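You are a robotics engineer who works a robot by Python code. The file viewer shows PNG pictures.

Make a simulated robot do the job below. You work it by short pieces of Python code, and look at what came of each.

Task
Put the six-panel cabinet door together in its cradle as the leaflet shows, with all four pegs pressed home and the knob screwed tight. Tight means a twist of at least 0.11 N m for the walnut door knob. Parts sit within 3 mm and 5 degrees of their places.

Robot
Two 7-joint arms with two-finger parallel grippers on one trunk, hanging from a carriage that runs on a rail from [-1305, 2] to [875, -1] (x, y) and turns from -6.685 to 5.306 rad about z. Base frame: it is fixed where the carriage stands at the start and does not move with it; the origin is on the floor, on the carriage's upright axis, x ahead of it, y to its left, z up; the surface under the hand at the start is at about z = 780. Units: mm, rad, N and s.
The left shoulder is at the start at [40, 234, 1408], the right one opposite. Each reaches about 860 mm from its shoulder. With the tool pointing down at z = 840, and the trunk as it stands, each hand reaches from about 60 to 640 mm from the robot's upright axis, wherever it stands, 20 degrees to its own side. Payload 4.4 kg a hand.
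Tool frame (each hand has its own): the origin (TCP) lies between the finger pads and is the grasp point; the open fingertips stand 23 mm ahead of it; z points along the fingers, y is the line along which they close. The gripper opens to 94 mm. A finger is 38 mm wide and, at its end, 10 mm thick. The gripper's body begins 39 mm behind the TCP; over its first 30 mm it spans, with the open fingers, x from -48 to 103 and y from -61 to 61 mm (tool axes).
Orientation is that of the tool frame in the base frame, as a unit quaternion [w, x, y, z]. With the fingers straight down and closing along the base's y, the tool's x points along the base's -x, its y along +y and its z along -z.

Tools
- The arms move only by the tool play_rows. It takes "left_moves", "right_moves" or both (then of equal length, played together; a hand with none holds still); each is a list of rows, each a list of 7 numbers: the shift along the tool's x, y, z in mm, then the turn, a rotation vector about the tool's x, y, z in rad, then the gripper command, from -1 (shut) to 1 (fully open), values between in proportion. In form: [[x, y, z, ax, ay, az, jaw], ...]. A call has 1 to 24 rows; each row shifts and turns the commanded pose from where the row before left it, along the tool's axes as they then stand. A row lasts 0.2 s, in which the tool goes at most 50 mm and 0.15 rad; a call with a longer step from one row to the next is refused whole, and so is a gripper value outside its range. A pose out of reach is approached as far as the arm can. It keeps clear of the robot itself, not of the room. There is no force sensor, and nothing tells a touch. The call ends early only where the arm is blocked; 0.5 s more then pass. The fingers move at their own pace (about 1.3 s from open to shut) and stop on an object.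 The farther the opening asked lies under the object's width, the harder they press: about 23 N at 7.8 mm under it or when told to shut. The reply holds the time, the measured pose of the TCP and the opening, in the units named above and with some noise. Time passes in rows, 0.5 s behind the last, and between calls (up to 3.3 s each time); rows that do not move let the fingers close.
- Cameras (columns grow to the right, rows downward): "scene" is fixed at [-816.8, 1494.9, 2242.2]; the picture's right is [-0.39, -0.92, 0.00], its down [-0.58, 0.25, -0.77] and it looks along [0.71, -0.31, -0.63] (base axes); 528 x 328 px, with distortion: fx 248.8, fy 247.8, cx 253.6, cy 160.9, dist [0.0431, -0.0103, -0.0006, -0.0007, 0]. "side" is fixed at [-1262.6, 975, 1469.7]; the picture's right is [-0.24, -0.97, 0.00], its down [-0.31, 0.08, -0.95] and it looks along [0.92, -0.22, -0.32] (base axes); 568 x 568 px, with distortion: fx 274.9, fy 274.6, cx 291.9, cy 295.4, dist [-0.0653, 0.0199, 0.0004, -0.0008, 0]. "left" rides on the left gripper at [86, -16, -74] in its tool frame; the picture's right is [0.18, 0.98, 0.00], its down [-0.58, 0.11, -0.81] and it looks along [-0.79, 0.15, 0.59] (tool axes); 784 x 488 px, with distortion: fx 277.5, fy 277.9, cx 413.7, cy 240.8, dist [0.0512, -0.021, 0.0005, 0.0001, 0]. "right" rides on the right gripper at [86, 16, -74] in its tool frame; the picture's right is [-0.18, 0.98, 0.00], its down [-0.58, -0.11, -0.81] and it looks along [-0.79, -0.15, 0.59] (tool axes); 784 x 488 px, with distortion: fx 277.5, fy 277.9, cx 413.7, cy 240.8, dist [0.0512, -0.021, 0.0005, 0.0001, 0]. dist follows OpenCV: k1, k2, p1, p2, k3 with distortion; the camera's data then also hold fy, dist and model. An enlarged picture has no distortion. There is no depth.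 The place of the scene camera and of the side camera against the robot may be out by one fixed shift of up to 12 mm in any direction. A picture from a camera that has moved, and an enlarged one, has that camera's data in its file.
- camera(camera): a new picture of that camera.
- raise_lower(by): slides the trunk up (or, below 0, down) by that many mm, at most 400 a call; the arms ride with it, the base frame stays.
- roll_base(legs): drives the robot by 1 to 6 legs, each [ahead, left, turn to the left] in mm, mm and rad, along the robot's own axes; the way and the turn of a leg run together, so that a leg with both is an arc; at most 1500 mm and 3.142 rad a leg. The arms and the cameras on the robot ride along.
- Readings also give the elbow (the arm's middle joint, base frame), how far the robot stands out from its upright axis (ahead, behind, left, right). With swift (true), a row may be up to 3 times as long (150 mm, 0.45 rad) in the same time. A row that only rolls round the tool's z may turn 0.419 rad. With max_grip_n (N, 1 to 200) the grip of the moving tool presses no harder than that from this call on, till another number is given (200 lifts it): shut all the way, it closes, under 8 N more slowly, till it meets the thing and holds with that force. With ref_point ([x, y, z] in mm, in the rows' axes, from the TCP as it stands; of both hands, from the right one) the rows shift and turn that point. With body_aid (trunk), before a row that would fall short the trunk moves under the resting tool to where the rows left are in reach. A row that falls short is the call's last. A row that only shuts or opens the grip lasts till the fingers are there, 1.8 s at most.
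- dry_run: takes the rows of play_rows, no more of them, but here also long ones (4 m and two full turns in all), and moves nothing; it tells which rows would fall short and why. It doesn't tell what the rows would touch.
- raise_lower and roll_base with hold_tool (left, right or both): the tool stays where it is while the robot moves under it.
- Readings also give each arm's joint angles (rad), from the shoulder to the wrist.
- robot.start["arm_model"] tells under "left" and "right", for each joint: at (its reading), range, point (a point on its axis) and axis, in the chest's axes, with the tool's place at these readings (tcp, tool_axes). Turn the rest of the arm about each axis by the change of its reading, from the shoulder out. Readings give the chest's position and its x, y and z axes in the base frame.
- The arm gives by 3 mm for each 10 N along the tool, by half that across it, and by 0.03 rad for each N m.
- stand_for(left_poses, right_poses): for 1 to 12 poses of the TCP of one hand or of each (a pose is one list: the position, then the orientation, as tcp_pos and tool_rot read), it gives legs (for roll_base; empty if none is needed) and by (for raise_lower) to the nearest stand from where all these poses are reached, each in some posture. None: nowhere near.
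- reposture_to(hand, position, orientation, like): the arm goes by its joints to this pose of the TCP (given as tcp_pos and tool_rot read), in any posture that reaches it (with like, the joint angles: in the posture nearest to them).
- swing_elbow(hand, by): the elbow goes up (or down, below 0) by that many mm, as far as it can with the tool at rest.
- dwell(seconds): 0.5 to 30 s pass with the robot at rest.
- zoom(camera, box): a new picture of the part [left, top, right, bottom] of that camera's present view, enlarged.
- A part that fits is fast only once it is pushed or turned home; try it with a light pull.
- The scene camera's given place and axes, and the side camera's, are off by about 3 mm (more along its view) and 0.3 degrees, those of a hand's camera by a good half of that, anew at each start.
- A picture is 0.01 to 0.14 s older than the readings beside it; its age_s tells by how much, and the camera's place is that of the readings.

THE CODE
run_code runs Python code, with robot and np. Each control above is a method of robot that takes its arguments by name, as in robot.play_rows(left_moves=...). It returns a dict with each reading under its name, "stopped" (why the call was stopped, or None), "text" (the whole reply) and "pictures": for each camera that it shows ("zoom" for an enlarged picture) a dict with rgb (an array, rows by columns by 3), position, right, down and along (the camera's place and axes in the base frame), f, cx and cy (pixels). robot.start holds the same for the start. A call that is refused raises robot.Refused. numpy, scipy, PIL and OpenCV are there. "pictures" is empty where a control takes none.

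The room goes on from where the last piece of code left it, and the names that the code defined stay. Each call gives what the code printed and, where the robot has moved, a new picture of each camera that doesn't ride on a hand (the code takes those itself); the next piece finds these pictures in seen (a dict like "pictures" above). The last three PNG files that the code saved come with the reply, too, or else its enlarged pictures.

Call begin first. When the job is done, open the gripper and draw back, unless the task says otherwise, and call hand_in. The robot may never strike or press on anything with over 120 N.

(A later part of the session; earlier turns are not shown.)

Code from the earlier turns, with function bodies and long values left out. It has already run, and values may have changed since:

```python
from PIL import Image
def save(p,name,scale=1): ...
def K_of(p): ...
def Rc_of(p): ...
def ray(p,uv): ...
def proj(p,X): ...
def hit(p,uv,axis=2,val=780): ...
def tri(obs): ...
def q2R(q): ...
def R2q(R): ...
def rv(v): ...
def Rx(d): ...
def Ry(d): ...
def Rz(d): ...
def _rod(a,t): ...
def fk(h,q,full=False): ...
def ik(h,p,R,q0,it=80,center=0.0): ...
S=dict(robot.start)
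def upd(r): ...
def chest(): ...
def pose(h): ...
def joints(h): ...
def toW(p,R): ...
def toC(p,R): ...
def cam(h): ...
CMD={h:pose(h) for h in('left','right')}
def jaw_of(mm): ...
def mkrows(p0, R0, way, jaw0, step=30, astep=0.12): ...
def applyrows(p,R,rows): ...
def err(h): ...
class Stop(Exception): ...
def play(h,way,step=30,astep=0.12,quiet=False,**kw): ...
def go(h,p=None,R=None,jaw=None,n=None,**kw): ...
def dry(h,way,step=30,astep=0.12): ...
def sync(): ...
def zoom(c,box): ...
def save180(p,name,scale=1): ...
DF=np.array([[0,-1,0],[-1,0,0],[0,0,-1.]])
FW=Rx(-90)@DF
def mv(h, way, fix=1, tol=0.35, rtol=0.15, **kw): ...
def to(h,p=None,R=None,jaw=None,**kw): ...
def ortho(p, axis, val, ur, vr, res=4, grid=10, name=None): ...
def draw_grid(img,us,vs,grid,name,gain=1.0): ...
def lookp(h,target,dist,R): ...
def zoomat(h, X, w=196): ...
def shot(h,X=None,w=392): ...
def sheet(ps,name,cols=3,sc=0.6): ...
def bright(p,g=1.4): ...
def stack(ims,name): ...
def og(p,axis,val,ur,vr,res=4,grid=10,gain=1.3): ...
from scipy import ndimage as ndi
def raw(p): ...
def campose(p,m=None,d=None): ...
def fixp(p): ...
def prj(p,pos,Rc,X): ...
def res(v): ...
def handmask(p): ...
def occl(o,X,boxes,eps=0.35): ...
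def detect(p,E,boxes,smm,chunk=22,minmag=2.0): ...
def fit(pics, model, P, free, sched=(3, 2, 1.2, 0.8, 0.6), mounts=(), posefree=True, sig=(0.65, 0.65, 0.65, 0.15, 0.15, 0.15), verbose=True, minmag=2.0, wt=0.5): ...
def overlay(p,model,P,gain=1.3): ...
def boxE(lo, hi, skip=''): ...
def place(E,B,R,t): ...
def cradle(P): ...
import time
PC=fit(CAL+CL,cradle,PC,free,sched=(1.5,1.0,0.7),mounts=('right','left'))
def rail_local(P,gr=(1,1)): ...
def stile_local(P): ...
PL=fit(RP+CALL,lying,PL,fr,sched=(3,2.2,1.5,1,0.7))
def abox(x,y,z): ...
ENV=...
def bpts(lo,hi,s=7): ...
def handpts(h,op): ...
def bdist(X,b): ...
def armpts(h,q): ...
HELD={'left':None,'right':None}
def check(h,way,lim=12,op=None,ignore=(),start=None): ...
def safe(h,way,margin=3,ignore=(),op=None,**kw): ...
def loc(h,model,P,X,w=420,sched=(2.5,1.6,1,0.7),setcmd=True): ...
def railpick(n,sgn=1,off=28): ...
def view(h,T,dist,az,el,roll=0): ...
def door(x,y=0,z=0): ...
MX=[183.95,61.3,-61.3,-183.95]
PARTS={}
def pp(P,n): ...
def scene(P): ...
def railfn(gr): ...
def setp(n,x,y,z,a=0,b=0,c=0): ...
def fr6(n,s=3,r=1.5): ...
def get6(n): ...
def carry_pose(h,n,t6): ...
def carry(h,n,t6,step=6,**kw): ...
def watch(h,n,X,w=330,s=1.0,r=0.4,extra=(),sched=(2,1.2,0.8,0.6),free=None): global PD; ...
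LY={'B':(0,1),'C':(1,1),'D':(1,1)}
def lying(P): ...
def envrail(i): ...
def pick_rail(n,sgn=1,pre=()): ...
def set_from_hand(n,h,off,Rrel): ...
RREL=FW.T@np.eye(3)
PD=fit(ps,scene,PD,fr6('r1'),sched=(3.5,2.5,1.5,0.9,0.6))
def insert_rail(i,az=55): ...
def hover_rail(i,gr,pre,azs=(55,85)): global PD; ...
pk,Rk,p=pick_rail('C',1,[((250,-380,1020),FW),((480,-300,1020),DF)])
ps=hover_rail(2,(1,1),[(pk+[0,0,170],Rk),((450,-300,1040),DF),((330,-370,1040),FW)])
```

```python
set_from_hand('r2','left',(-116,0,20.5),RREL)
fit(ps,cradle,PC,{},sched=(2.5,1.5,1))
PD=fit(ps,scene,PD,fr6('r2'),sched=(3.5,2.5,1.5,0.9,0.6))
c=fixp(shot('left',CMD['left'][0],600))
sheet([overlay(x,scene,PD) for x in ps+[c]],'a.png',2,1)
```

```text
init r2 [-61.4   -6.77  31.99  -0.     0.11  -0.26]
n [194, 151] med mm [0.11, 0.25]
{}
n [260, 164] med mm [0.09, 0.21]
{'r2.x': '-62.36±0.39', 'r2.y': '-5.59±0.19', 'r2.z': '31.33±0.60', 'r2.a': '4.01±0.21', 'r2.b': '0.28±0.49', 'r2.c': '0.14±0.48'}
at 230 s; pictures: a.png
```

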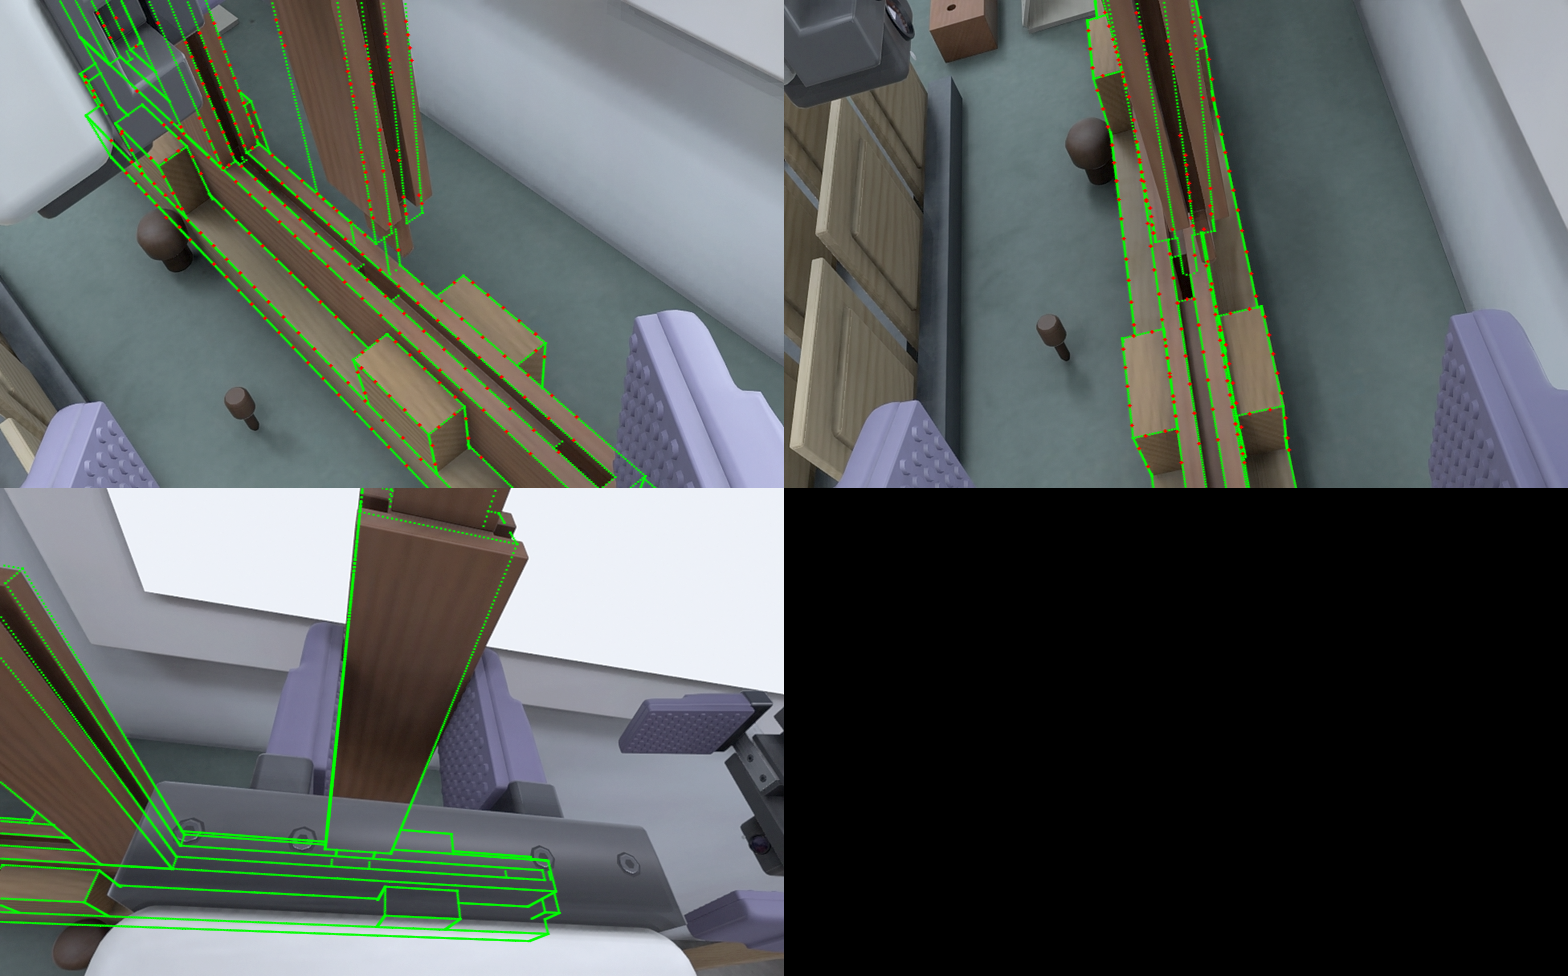

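```python
def coarse(pics,n,sig,N=600,rounds=5,seed=0):
    rng=np.random.default_rng(seed);El,Bl=PARTS[n](PD);El=np.array(El,float);X=[];Dv=[]
    for e in El:
        L=np.linalg.norm(e[1]-e[0]);m=max(2,int(L/(6 if L>60 else 2.5)));t=(np.arange(m)+.5)/m;X+=list(e[0]+t[:,None]*(e[1]-e[0]));Dv+=[(e[1]-e[0])/L]*m
    X=np.array(X);Dv=np.array(Dv);R0,t0=pp(PD,n);_,B=scene(PD);data=[]
    for p in pics:
        pos,Rc,_,_=campose(p);vis=~occl(pos,X@R0.T+t0,B);f=(255*(p['rgb']/255.)**0.7).astype(np.float32)
        gx=ndi.gaussian_filter(f,(1.5,1.5,0),order=(0,1,0));gy=ndi.gaussian_filter(f,(1.5,1.5,0),order=(1,0,0));m=handmask(p);gx[m]=0;gy[m]=0
        data.append((p,pos,Rc,X[vis],Dv[vis],gx,gy))
    def sc(v):
        Q={k:PD[k] for k in('x','y','z','yaw')};Q.update({n+'.'+k:a for k,a in zip('xyzabc',v)});R,t=pp(Q,n);s=0
        for p,pos,Rc,Xv,Dd,gx,gy in data:
            W=Xv@R.T+t;u,z=prj(p,pos,Rc,W);u2,_=prj(p,pos,Rc,W+Dd@R.T);d=u2-u;d/=np.linalg.norm(d,axis=1)[:,None]+1e-9
            ok=(u[:,0]>1)&(u[:,0]<782)&(u[:,1]>1)&(u[:,1]<486)&(z>10);i=u[ok].round().astype(int);d=d[ok]
            g=np.linalg.norm(gx[i[:,1],i[:,0]]*d[:,1:2]-gy[i[:,1],i[:,0]]*d[:,0:1],axis=1);s+=np.minimum(g,5).sum()
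        return s
    v0=get6(n);sig=np.array(sig,float);pop=v0+rng.normal(size=(N*4,6))*sig;pop[0]=v0;f=np.array([sc(v) for v in pop])
    for k in range(rounds):
        el=pop[np.argsort(-f)[:30]];new=el[rng.integers(0,30,N)]+rng.normal(size=(N,6))*sig*0.35*0.65**k
        pop=np.vstack([el,new]);f=np.array([sc(v) for v in pop])
    setp(n,*pop[np.argmax(f)]);print('coarse',get6(n),f.max())
set_from_hand('r2','left',(-116,0,20.5),RREL);PD['r2.y']=-11;PD['r2.a']=-2
t0=time.time();coarse(ps+[c],'r2',(2,4,3,2.5,0.5,1));print(time.time()-t0)
PD=fit(ps+[c],scene,PD,fr6('r2'),sched=(1.5,0.9,0.6))
sheet([overlay(x,scene,PD) for x in ps+[c]],'a.png',2,1)
```

```text
init r2 [-61.4   -6.77  31.99  -0.     0.11  -0.26]
coarse [-60.68 -11.81  33.36  -1.73  -0.18  -0.63] 1147.159968278485
3.201709270477295
n [316, 227, 60] med mm [0.06, 0.2, 0.07]
{'r2.x': '-61.39±0.25', 'r2.y': '-11.63±0.11', 'r2.z': '33.65±0.29', 'r2.a': '-1.53±0.11', 'r2.b': '0.05±0.14', 'r2.c': '-0.46±0.16'}
at 230 s; pictures: a.png
```

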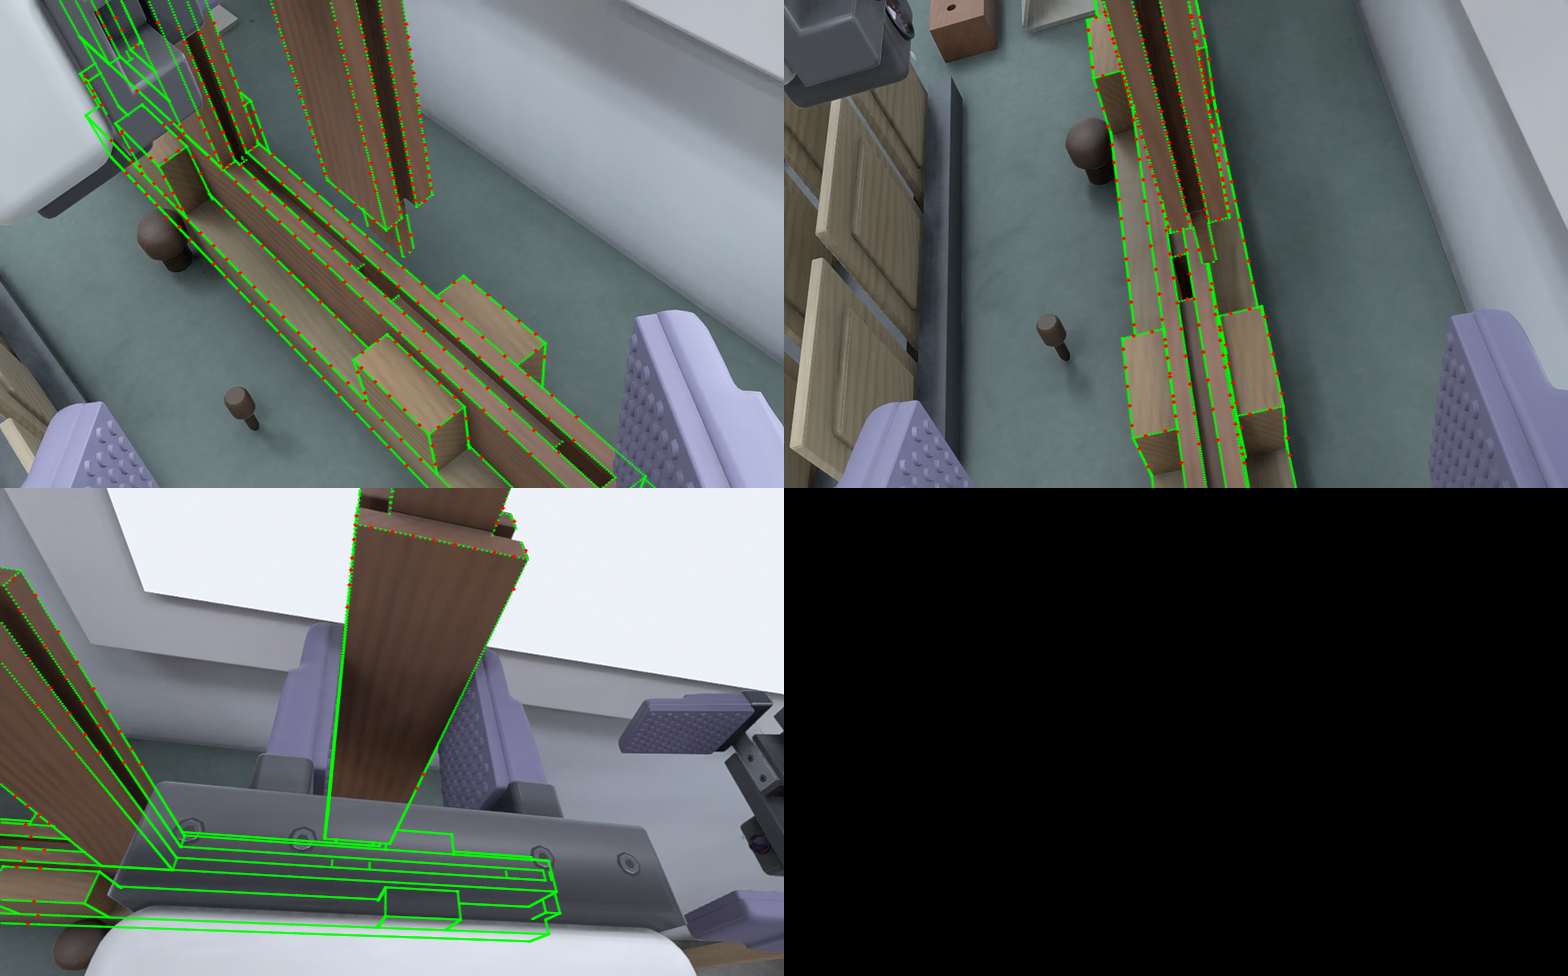

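```python
CMD['left']=pose('left')
carry('left','r2',(MX[2],0,32,0,0,0))
a=watch('right','r2',door(MX[2]-20,0,25),sched=(2.5,1.5,0.9,0.6))
insert_rail(2)
```

```text
left at [  53.8 -494.7  996.1] err [ 0.8  -0.07 -0.48] [-0.16  0.05  0.22] open 37.0 q [ 0.33  0.03 -1.13  1.31 -1.31 -1.1  -1.43] t 230.4
n [254] med mm [0.16]
{'r2.x': '-61.22±0.65', 'r2.y': '0.06±0.12', 'r2.z': '32.40±0.61', 'r2.a': '-0.20±0.14', 'r2.b': '-0.01±0.39', 'r2.c': '0.00±0.17'}
check right ikerr 0.0 q [ 0.78  0.89 -1.8   1.58 -2.15 -0.51 -0.08] {}
n [320] med mm [0.07]
{'r2.x': '-60.50±0.54', 'r2.y': '0.61±0.28', 'r2.z': '29.84±0.59', 'r2.a': '0.37±0.21', 'r2.b': '-0.16±0.34', 'r2.c': '0.28±0.20'}
n [289] med mm [0.09]
{'r2.x': '-61.46±0.53', 'r2.y': '-0.50±0.29', 'r2.z': '23.61±0.61', 'r2.a': '-0.12±0.21', 'r2.b': '-0.06±0.34', 'r2.c': '0.34±0.21'}
Traceback (most recent call last):
  File "code43", line 5, in <module>
    insert_rail(2)
    ~~~~~~~~~~~^^^
  File "code38", line 14, in insert_rail
    if e[2]>zz+1.5: sheet(ims+[overlay(a,scene,PD)],'a.png',2,1);raise Stop('lag')
                                                                 ^^^^^^^^^^^^^^^^^
Stop: lag
at 234 s; pictures: scene, side, a.png
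```

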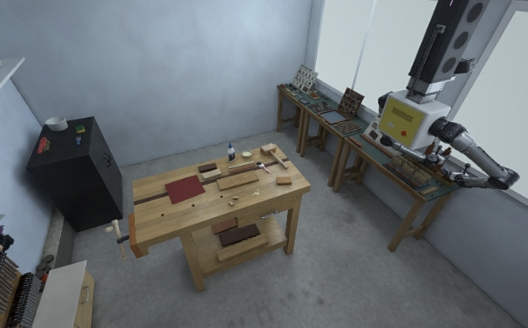

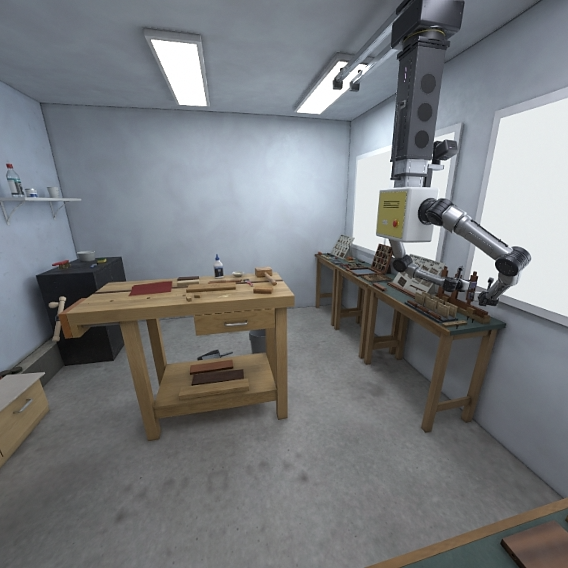

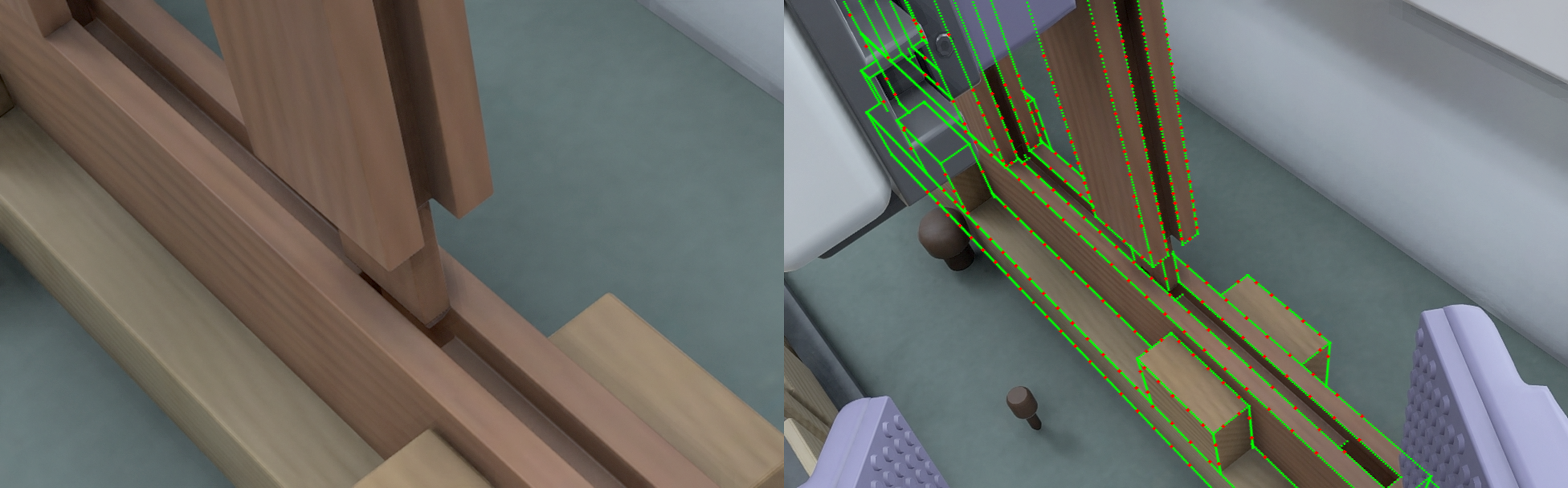

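```python
def st0_local(P):
    L,T,Hh=P['L']/2,P['T']/2,P['H'];g=P['G']/2
    E=boxE((-L,-T,-Hh),(L,T,0));B=[((-L,-T,-Hh),(L,-g,0)),((-L,g,-Hh),(L,T,0)),((-L,-T,-Hh),(L,T,-P['D']))]
    E+=boxE((-P['GL'],-g,0),(P['GL'],g,0),'bv')
    for x in(P['m0'],P['m1'],P['m2']):
        for s_ in(-1,1): E.append([(s_*x,-g,-P['D']),(s_*x,g,-P['D'])])
    return E,B
def cradle0(P):
    Hh=P['H'];E=[];B=[]
    def bx(lo,hi,skip): E.extend(boxE(lo,hi,skip));B.append((lo,hi))
    for sx in(-1,1):
        for sy in(-1,1):
            xs=sorted([P['cx']+sx*P['c0'],P['cx']+sx*P['c1']]);ys=sorted([P['cy']+sy*P['c2'],P['cy']+sy*P['c3']])
            bx((xs[0],ys[0],-Hh),(xs[1],ys[1],-P['cz']),'b')
        xs=sorted([P['cx']+sx*P['e0'],P['cx']+sx*P['e1']]);bx((xs[0],-P['ey'],-Hh),(xs[1],P['ey'],-P['ez']),'b')
    bx((-P['bx'],-P['by'],-Hh-P['bz']),(P['bx'],P['by'],-Hh),'')
    E,B=place(E,B,Rz(P['yaw']),(P['x'],P['y'],P['z']));return np.array(E),B
def scene(P):
    E,B=cradle0(P);E=list(E)
    for n,fn in PARTS.items():
        e,b=place(*fn(P),*pp(P,n));E+=e;B+=b
    return np.array(E),B
PARTS['s0']=st0_local;setp('s0',0,0,0)
FS0={'s0.x':0.4,'s0.y':0.5,'s0.a':0.6,'s0.c':0.1}
a=fixp(shot('right',door(MX[2]-20,0,25),330));z=fixp(shot('right',door(MX[2],0,5),140))
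safe('right',[view('right',door(MX[2],0,20),290,85,40)],quiet=True)
b=fixp(shot('right',door(MX[2]-20,0,25),330));z2=fixp(shot('right',door(MX[2],0,5),140))
PD=fit([a,z,b,z2],scene,PD,{**fr6('r2',1,0.5),**FS0,**fr6('r1',0.4,0.3)},sched=(2,1.2,0.8,0.5))
sheet([overlay(b,scene,PD),bright(z2)],'a.png',2,1)
```

```text
check right ikerr 0.0 q [ 1.1   0.58 -2.25  0.93 -2.67 -1.12  0.6 ] {}
n [288, 298, 248, 247] med mm [0.07, 0.06, 0.15, 0.08]
{'r2.x': '-62.47±0.17', 'r2.y': '-0.46±0.09', 'r2.z': '24.45±0.20', 'r2.a': '0.09±0.10', 'r2.b': '-0.28±0.19', 'r2.c': '-0.07±0.11', 's0.x': '0.08±0.20', 's0.y': '-0.25±0.07', 's0.a': '0.66±0.10', 's0.c': '-0.02±0.03', 'r1.x': '61.79±0.31', 'r1.y': '-0.33±0.13', 'r1.z': '0.14±0.27', 'r1.a': '0.37±0.22', 'r1.b': '-0.15±0.29', 'r1.c': '-0.07±0.22'}
at 235 s; pictures: scene, side, a.png
```

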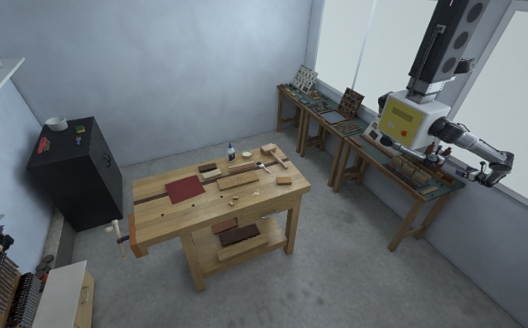

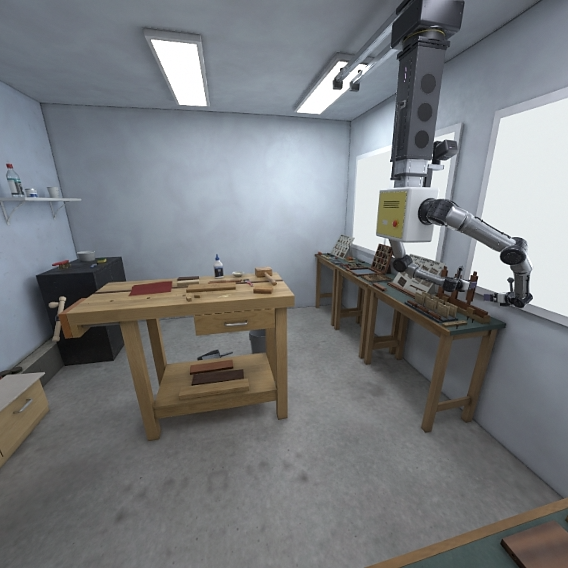

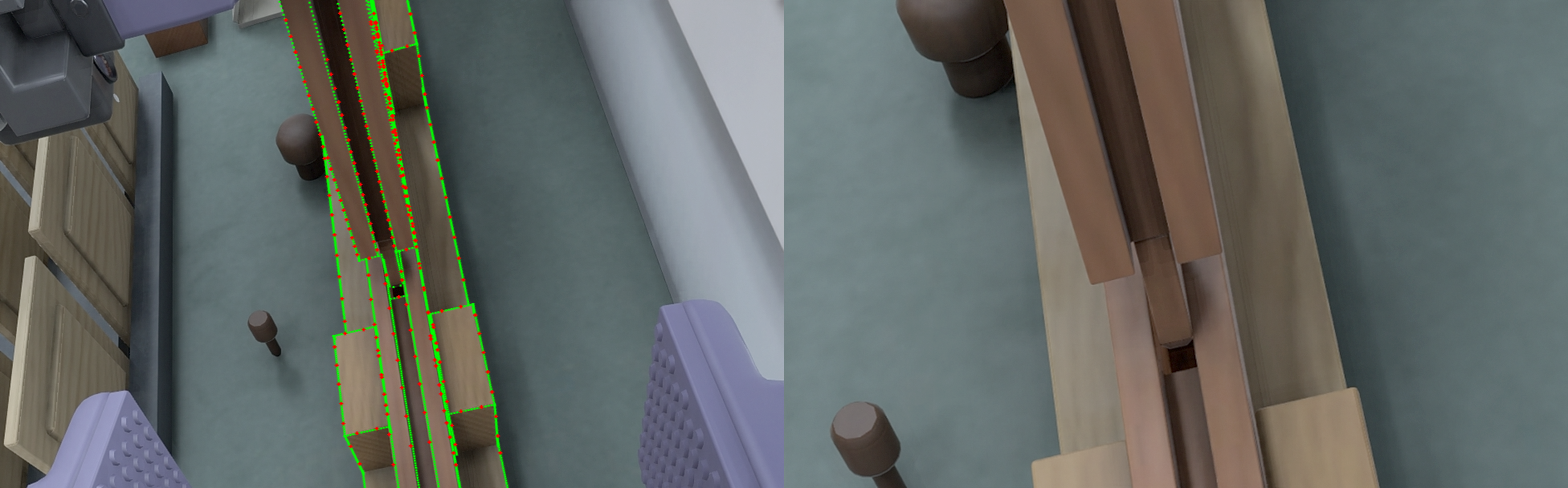

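```python
def finish_rail(i,zs=(14,3)):
    n='r%d'%i;x=MX[i];X=door(x-20,0,25);ims=[];y0=PD['s0.y'];a0=0.5*PD['s0.a']
    for zz in zs:
        carry('left',n,(x,y0,zz,a0,0,0),step=3,quiet=True)
        a=watch('right',n,X,extra=[fixp(shot('right',door(x,0,5),140))]);e=get6(n)
        ims.append(bright(shot('right',door(x,0,5),140)))
        if e[2]>zz+2.5: sheet(ims+[overlay(a,scene,PD)],'a.png',2,1);raise Stop('lag')
        setp(n,x+0.4*(e[0]-x),y0+0.4*(e[1]-y0),e[2],a0)
    carry('left',n,(x,y0,-2.3,a0,0,0),step=1.5);setp(n,x,y0,0,a0)
    a=watch('right',n,X,s=0.7)
    if get6(n)[2]>1.0: raise Stop('not home')
    go('left',CMD['left'][0]+[0,0,2.3],n=2,quiet=True)
    go('left',jaw=jaw_of(52),quiet=True);HELD['left']=None
    go('left',CMD['left'][0]+[0,45,0],step=10)
    a=watch('right',n,X,s=0.7);ims+=[bright(shot('right',door(x,0,5),140)),overlay(a,scene,PD)]
    sheet(ims[-4:],'a.png',2,1);envrail(i)
safe('right',[view('right',door(MX[2],0,20),290,55,40)],quiet=True)
finish_rail(2,(20,13,3))
```

```text
check right ikerr 0.0 q [ 0.77  0.9  -1.8   1.58 -2.16 -0.51 -0.07] {}
n [296, 298] med mm [0.11, 0.09]
{'r2.x': '-62.12±0.47', 'r2.y': '-1.10±0.24', 'r2.z': '20.91±0.55', 'r2.a': '1.03±0.20', 'r2.b': '-0.49±0.33', 'r2.c': '0.05±0.16'}
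n [258, 302] med mm [0.12, 0.08]
{'r2.x': '-61.05±0.45', 'r2.y': '0.15±0.23', 'r2.z': '13.01±0.52', 'r2.a': '0.77±0.20', 'r2.b': '-0.02±0.33', 'r2.c': '-0.22±0.15'}
n [235, 302] med mm [0.11, 0.07]
{'r2.x': '-60.87±0.45', 'r2.y': '0.47±0.22', 'r2.z': '3.77±0.52', 'r2.a': '0.46±0.19', 'r2.b': '0.01±0.32', 'r2.c': '-0.09±0.14'}
left at [  53.5 -497.8  962.3] err [-1.41 -1.83  5.72] [-0.33 -0.17 -0.07] open 37.2 q [ 0.33  0.   -1.15  1.17 -1.36 -1.09 -1.3 ] t 240.6
n [232] med mm [0.08]
{'r2.x': '-60.51±0.43', 'r2.y': '0.13±0.23', 'r2.z': '0.71±0.51', 'r2.a': '0.54±0.22', 'r2.b': '-0.11±0.34', 'r2.c': '0.00±0.22'}
left at [  55.6 -450.   961.6] err [0.69 0.97 2.72] [ 0.24 -0.28 -0.08] open 52.2 q [ 0.25  0.04 -1.18  1.28 -1.38 -1.14 -1.35] t 243.5
n [226] med mm [0.08]
{'r2.x': '-60.54±0.42', 'r2.y': '0.23±0.23', 'r2.z': '0.86±0.51', 'r2.a': '0.22±0.20', 'r2.b': '-0.03±0.33', 'r2.c': '0.15±0.19'}
at 244 s; pictures: scene, side, a.png
```

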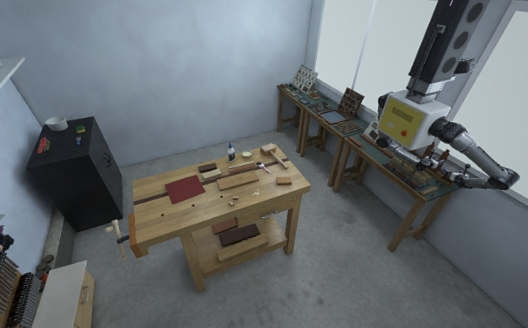

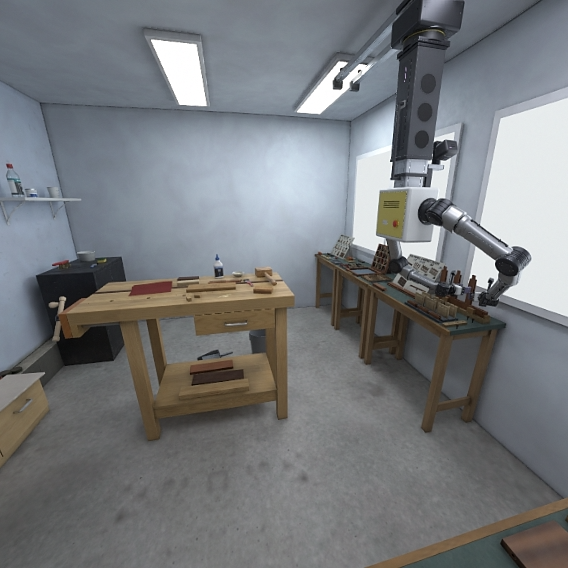

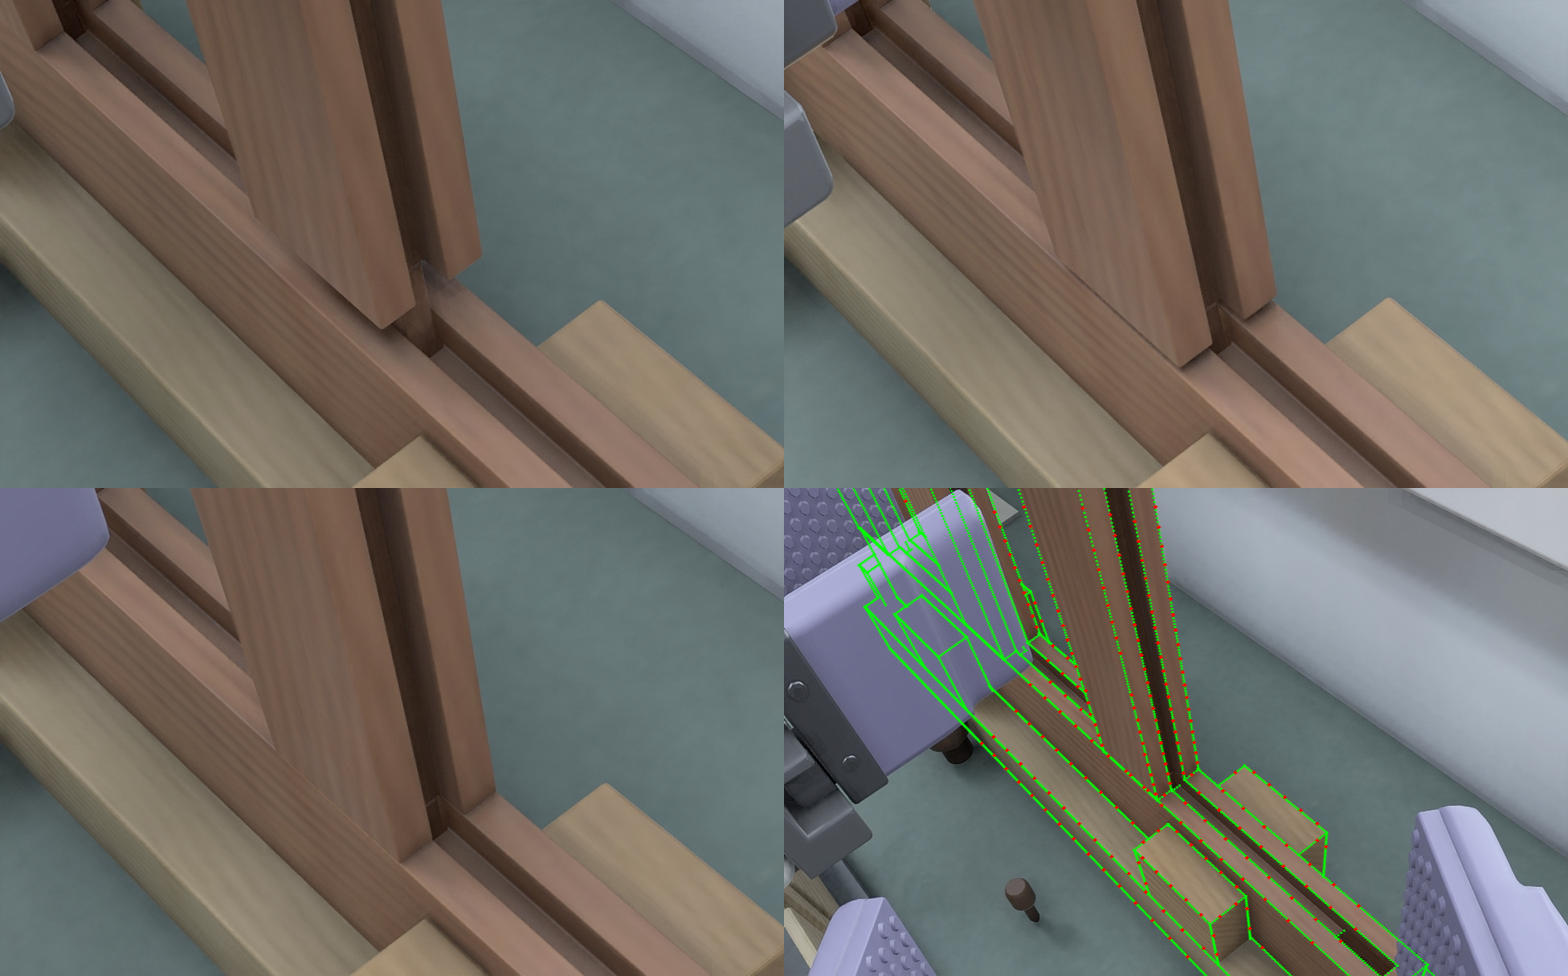

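```python
def settle(t=0.6): upd(robot.dwell(seconds=t))
def pick_rail(n,sgn=1,pre=()):
    pk,Rk=railpick(n,sgn);pk[2]=806.5
    CMD['left']=pose('left')
    safe('left',list(pre)+[(pk+[0,0,130],Rk,jaw_of(50))]);settle();CMD['left']=pose('left')
    safe('left',[(pk+[0,0,45],Rk)]);settle()
    p=loc('left',lying,PL,pk,600)
    go('left',pk+[0,0,25],Rk,quiet=True);go('left',pk,Rk,step=10)
    go('left',jaw=-1)
    assert 35<S['left_opening']<40
    off=pose('left')[1].T@(np.array([PL[n+'x'],PL[n+'y'],791.3])-pose('left')[0]);print('in hand',off)
    del ENV['rail'+n];del LY[n]
    go('left',pk+[0,0,60],Rk,step=15)
    HELD['left']=bpts((-28-110,-19,3),(-28+110,19,25),6)
    return pk,Rk,p
CMD['right']=pose('right')
safe('right',[((-200,-400,1010),Rz(45)@Rx(-70)@DF)])
pk,Rk,p=pick_rail('B',-1,[((150,-380,1020),FW),((450,-300,1020),DF),((560,-280,1000),Rz(90)@DF),((620,-270,980),Rz(180)@DF)])
safe('left',[(pk+[0,0,170],Rk),((600,-270,1000),Rz(180)@DF),((540,-280,1020),Rz(90)@DF),((450,-290,1040),DF),((330,-350,1050),FW)])
Image.fromarray(p['rgb']).save('a.png')
```

```text
check right ikerr 0.0 q [ 0.76  1.21 -1.73  1.81 -2.03 -0.43 -0.15] {}
right at [-201.6 -402.4 1010.5] err [-1.6 -2.4  0.5] [ 0.02 -0.    0.08] open 93.9 q [ 0.76  1.21 -1.73  1.8  -2.04 -0.43 -0.13] t 245.1
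check left ikerr 0.0 q [-0.54  1.37 -0.31  1.74  1.14 -0.78  1.91] {}
left at [ 667.  -252.8  935.6] err [ 0.15 -1.06 -0.9 ] [0.   0.23 0.21] open 50.4 q [-0.54  1.38 -0.33  1.74  1.14 -0.77  1.92] t 258.8
check left ikerr 0.0 q [-0.33  1.11 -0.43  1.49  1.05 -0.82  1.73] {}
left at [ 665.8 -249.8  849.8] err [-1.05  1.94 -1.7 ] [ 0.46  0.11 -0.13] open 50.4 q [-0.33  1.1  -0.43  1.49  1.04 -0.83  1.74] t 260.4
n [251] med mm [0.06]
{}
loc left [ 664.78 -252.15  850.75] vs cmd [-2.07 -0.41 -0.75] [ 0.36  0.09 -0.09] d [-0.78 -1.07  1.02 -0.03  0.07  0.15]
left at [ 666.3 -250.6  806.4] err [-0.55  1.14 -0.1 ] [ 0.11 -0.    0.21] open 50.4 q [-0.25  0.99 -0.46  1.32  1.02 -0.8   1.64] t 262.6
left at [ 666.8 -251.   806.2] err [-0.05  0.74 -0.3 ] [ 0.11 -0.    0.21] open 37.9 q [-0.25  0.99 -0.46  1.32  1.02 -0.8   1.64] t 263.5
in hand [-28.06  -0.87  14.9 ]
left at [ 667.8 -249.3  864.6] err [ 0.95  2.44 -1.9 ] [0.12 0.11 0.21] open 37.9 q [-0.36  1.14 -0.42  1.53  1.06 -0.82  1.77] t 264.8
check left ikerr 0.0 q [-0.28  0.69 -0.74  2.1  -1.42 -0.93 -1.37] {}
left at [ 330.1 -350.8 1048.7] err [ 0.1 -0.8 -1.3] [-0.23  0.    0.46] open 37.9 q [-0.29  0.69 -0.73  2.1  -1.43 -0.93 -1.36] t 277.9
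at 278 s; pictures: scene, side, a.png
```

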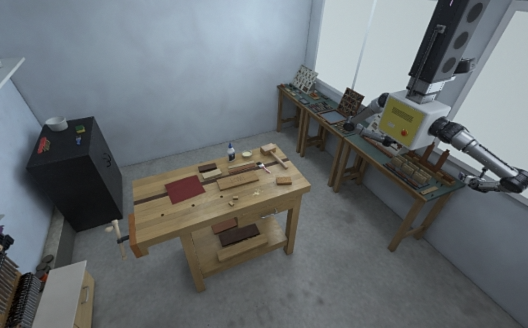

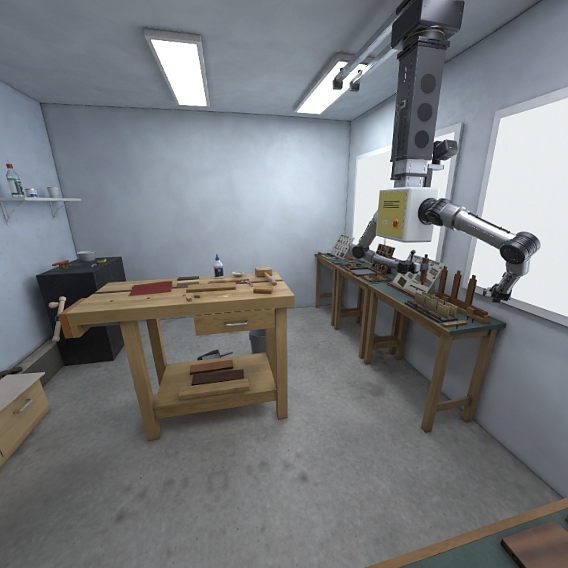

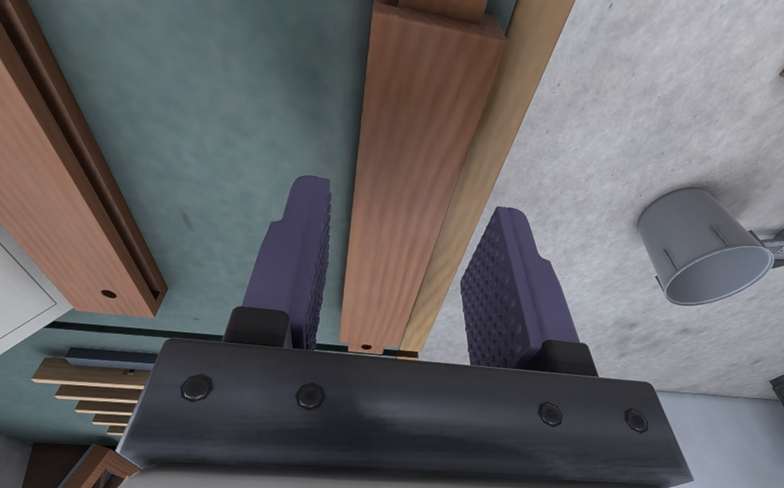

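```python
ENV['bench2']=abox((-2000,-560),(-660,-216),(740,830));ENV['bench2b']=abox((-2000,-560),(-660,-420),(740,1120))
r=upd(robot.roll_base(legs=[[0,-120,0]]));print(r['stopped'],S['robot x, y, heading']);settle();sync()
def hover_rail(i,gr,pre,azs=(55,85)):
    global PD
    n='r%d'%i;seat=door(MX[i],14,83.75+28)
    safe('left',list(pre)+[(seat+[0,90,60],FW)]);settle()
    CMD['left']=pose('left')
    safe('left',[(seat+[0,0,60],FW),(seat+[0,0,37],FW)]);settle()
    PARTS[n]=railfn(gr);set_from_hand(n,'left',(-111.75,0,14.5),RREL)
    ps=[]
    for az in azs:
        pv,Rv=view('right',door(MX[i],0,20),290,az,40);safe('right',[(pv,Rv)],quiet=True);settle()
        ps.append(fixp(shot('right',door(MX[i]+15,0,25),330)))
    fit(ps,cradle,PC,{},sched=(2.5,1.5,1))
    coarse(ps,n,(1.5,2,1.5,0.8,0.4,0.6))
    PD=fit(ps,scene,PD,fr6(n),sched=(1.5,0.9,0.6))
    return ps
ps=hover_rail(3,(0,1),[],azs=(75,40))
sheet([overlay(x,scene,PD) for x in ps],'a.png',2,1)
```

```text
None [1.8, -0.8, -1.594]
check left ikerr 0.0 q [ 0.02 -0.02 -0.96  1.54 -1.56 -0.99 -1.57] {}
left at [ -70.4 -412.5 1022.4] err [-0.73  0.24  1.04] [-0.   -0.    0.23] open 37.9 q [ 0.02 -0.02 -0.96  1.54 -1.57 -0.99 -1.57] t 283.1
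check left ikerr 0.0 q [ 0.21 -0.08 -0.9   1.26 -1.55 -0.91 -1.42] {('held', 'stile0'): (10.8, [-70.0, -503.0, 998.0])}
left at [ -69.1 -503.4  998.4] err [ 0.57 -0.66  0.04] [ 0.29 -0.29 -0.17] open 37.9 q [ 0.21 -0.07 -0.9   1.26 -1.54 -0.91 -1.43] t 285.2
init r3 [-182.87   -0.61   36.99    0.23   -0.23   -0.14]
check right ikerr 0.0 q [ 1.04  0.73 -2.11  1.2  -2.64 -0.87  0.5 ] {}
check right ikerr 0.0 q [ 0.25  0.88 -1.21  1.76 -1.69 -0.34 -0.75] {}
n [141, 140] med mm [0.21, 0.12]
{}
coarse [-182.46   -0.55   36.22   -0.08   -0.32    0.3 ] 666.9532061047503
n [214, 210] med mm [0.12, 0.14]
{'r3.x': '-182.66±0.28', 'r3.y': '-0.72±0.14', 'r3.z': '36.09±0.29', 'r3.a': '0.14±0.17', 'r3.b': '-0.51±0.32', 'r3.c': '0.05±0.17'}
at 291 s; pictures: scene, side, a.png
```

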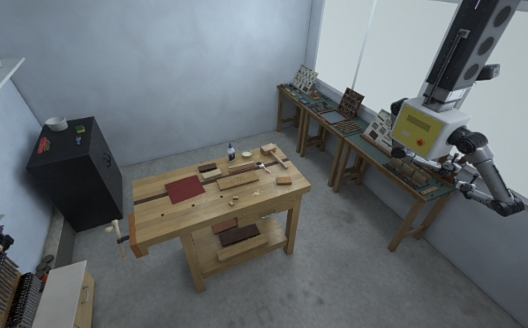

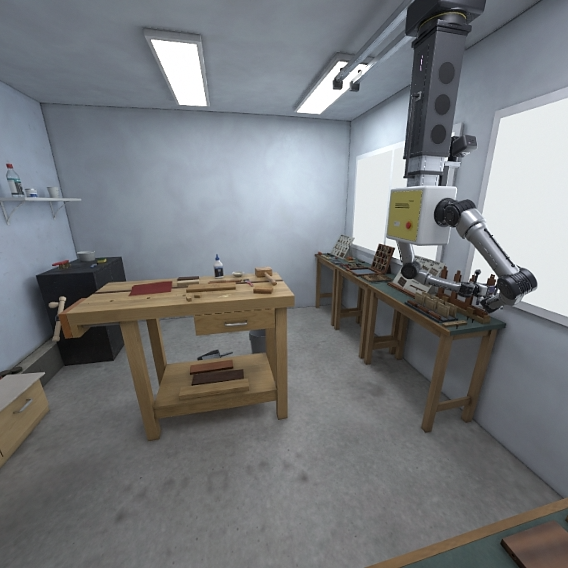

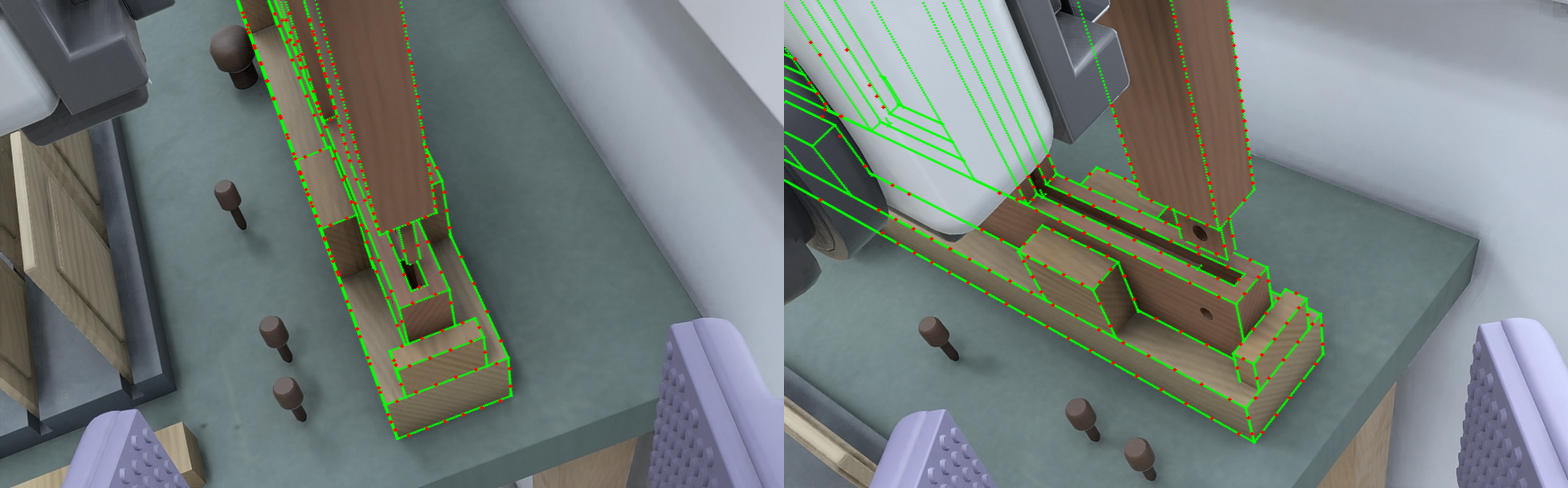

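```python
PD=fit(ps,scene,PD,{**fr6('r3',1,0.5),**FS0},sched=(1.0,0.6))
CMD['left']=pose('left')
carry('left','r3',(MX[3],PD['s0.y'],29,0,0,0),quiet=True)
safe('right',[view('right',door(MX[3],0,20),290,55,40)],quiet=True);settle()
a=watch('right','r3',door(MX[3]+15,0,25),extra=[fixp(shot('right',door(MX[3],0,5),140))])
finish_rail(3,(22,13,3))
```

```text
n [213, 210] med mm [0.12, 0.11]
{'r3.x': '-182.54±0.26', 'r3.y': '-0.63±0.14', 'r3.z': '35.94±0.28', 'r3.a': '0.12±0.16', 'r3.b': '-0.46±0.27', 'r3.c': '0.03±0.16', 's0.x': '0.30±0.19', 's0.y': '0.03±0.14', 's0.a': '0.07±0.23', 's0.c': '-0.04±0.05'}
check right ikerr 0.0 q [ 0.7   0.91 -1.69  1.58 -2.29 -0.48  0.02] {}
n [214, 251] med mm [0.06, 0.08]
{'r3.x': '-184.81±0.46', 'r3.y': '-0.30±0.25', 'r3.z': '28.87±0.49', 'r3.a': '0.04±0.20', 'r3.b': '0.12±0.34', 'r3.c': '-0.17±0.16'}
n [193, 248] med mm [0.07, 0.07]
{'r3.x': '-182.70±0.46', 'r3.y': '0.19±0.24', 'r3.z': '22.68±0.50', 'r3.a': '0.05±0.20', 'r3.b': '0.14±0.33', 'r3.c': '-0.31±0.16'}
n [166, 227] med mm [0.13, 0.11]
{'r3.x': '-183.88±0.46', 'r3.y': '0.04±0.25', 'r3.z': '11.95±0.52', 'r3.a': '-0.14±0.20', 'r3.b': '0.23±0.33', 'r3.c': '-0.35±0.17'}
n [160, 231] med mm [0.14, 0.08]
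{'r3.x': '-183.77±0.45', 'r3.y': '-0.36±0.25', 'r3.z': '3.12±0.53', 'r3.a': '-0.14±0.20', 'r3.b': '0.20±0.33', 'r3.c': '-0.27±0.17'}
left at [ -70.6 -502.4  961.3] err [-1.08 -0.42  0.68] [-0.22  0.01  0.08] open 37.9 q [ 0.24 -0.09 -0.93  1.1  -1.62 -0.94 -1.26] t 297.3
n [150] med mm [0.16]
{'r3.x': '-183.93±0.43', 'r3.y': '-0.00±0.26', 'r3.z': '-0.00±0.51', 'r3.a': '0.03±0.25', 'r3.b': '0.01±0.35', 'r3.c': '-0.06±0.26'}
left at [ -68.6 -457.5  962.2] err [ 0.92 -0.52 -0.72] [-0.1   0.35  0.08] open 51.6 q [ 0.14 -0.06 -0.96  1.23 -1.63 -0.98 -1.3 ] t 300.2
n [133] med mm [0.1]
{'r3.x': '-183.91±0.43', 'r3.y': '-0.07±0.26', 'r3.z': '0.00±0.51', 'r3.a': '0.03±0.22', 'r3.b': '0.03±0.34', 'r3.c': '-0.07±0.22'}
at 300 s; pictures: scene, side, a.png
```

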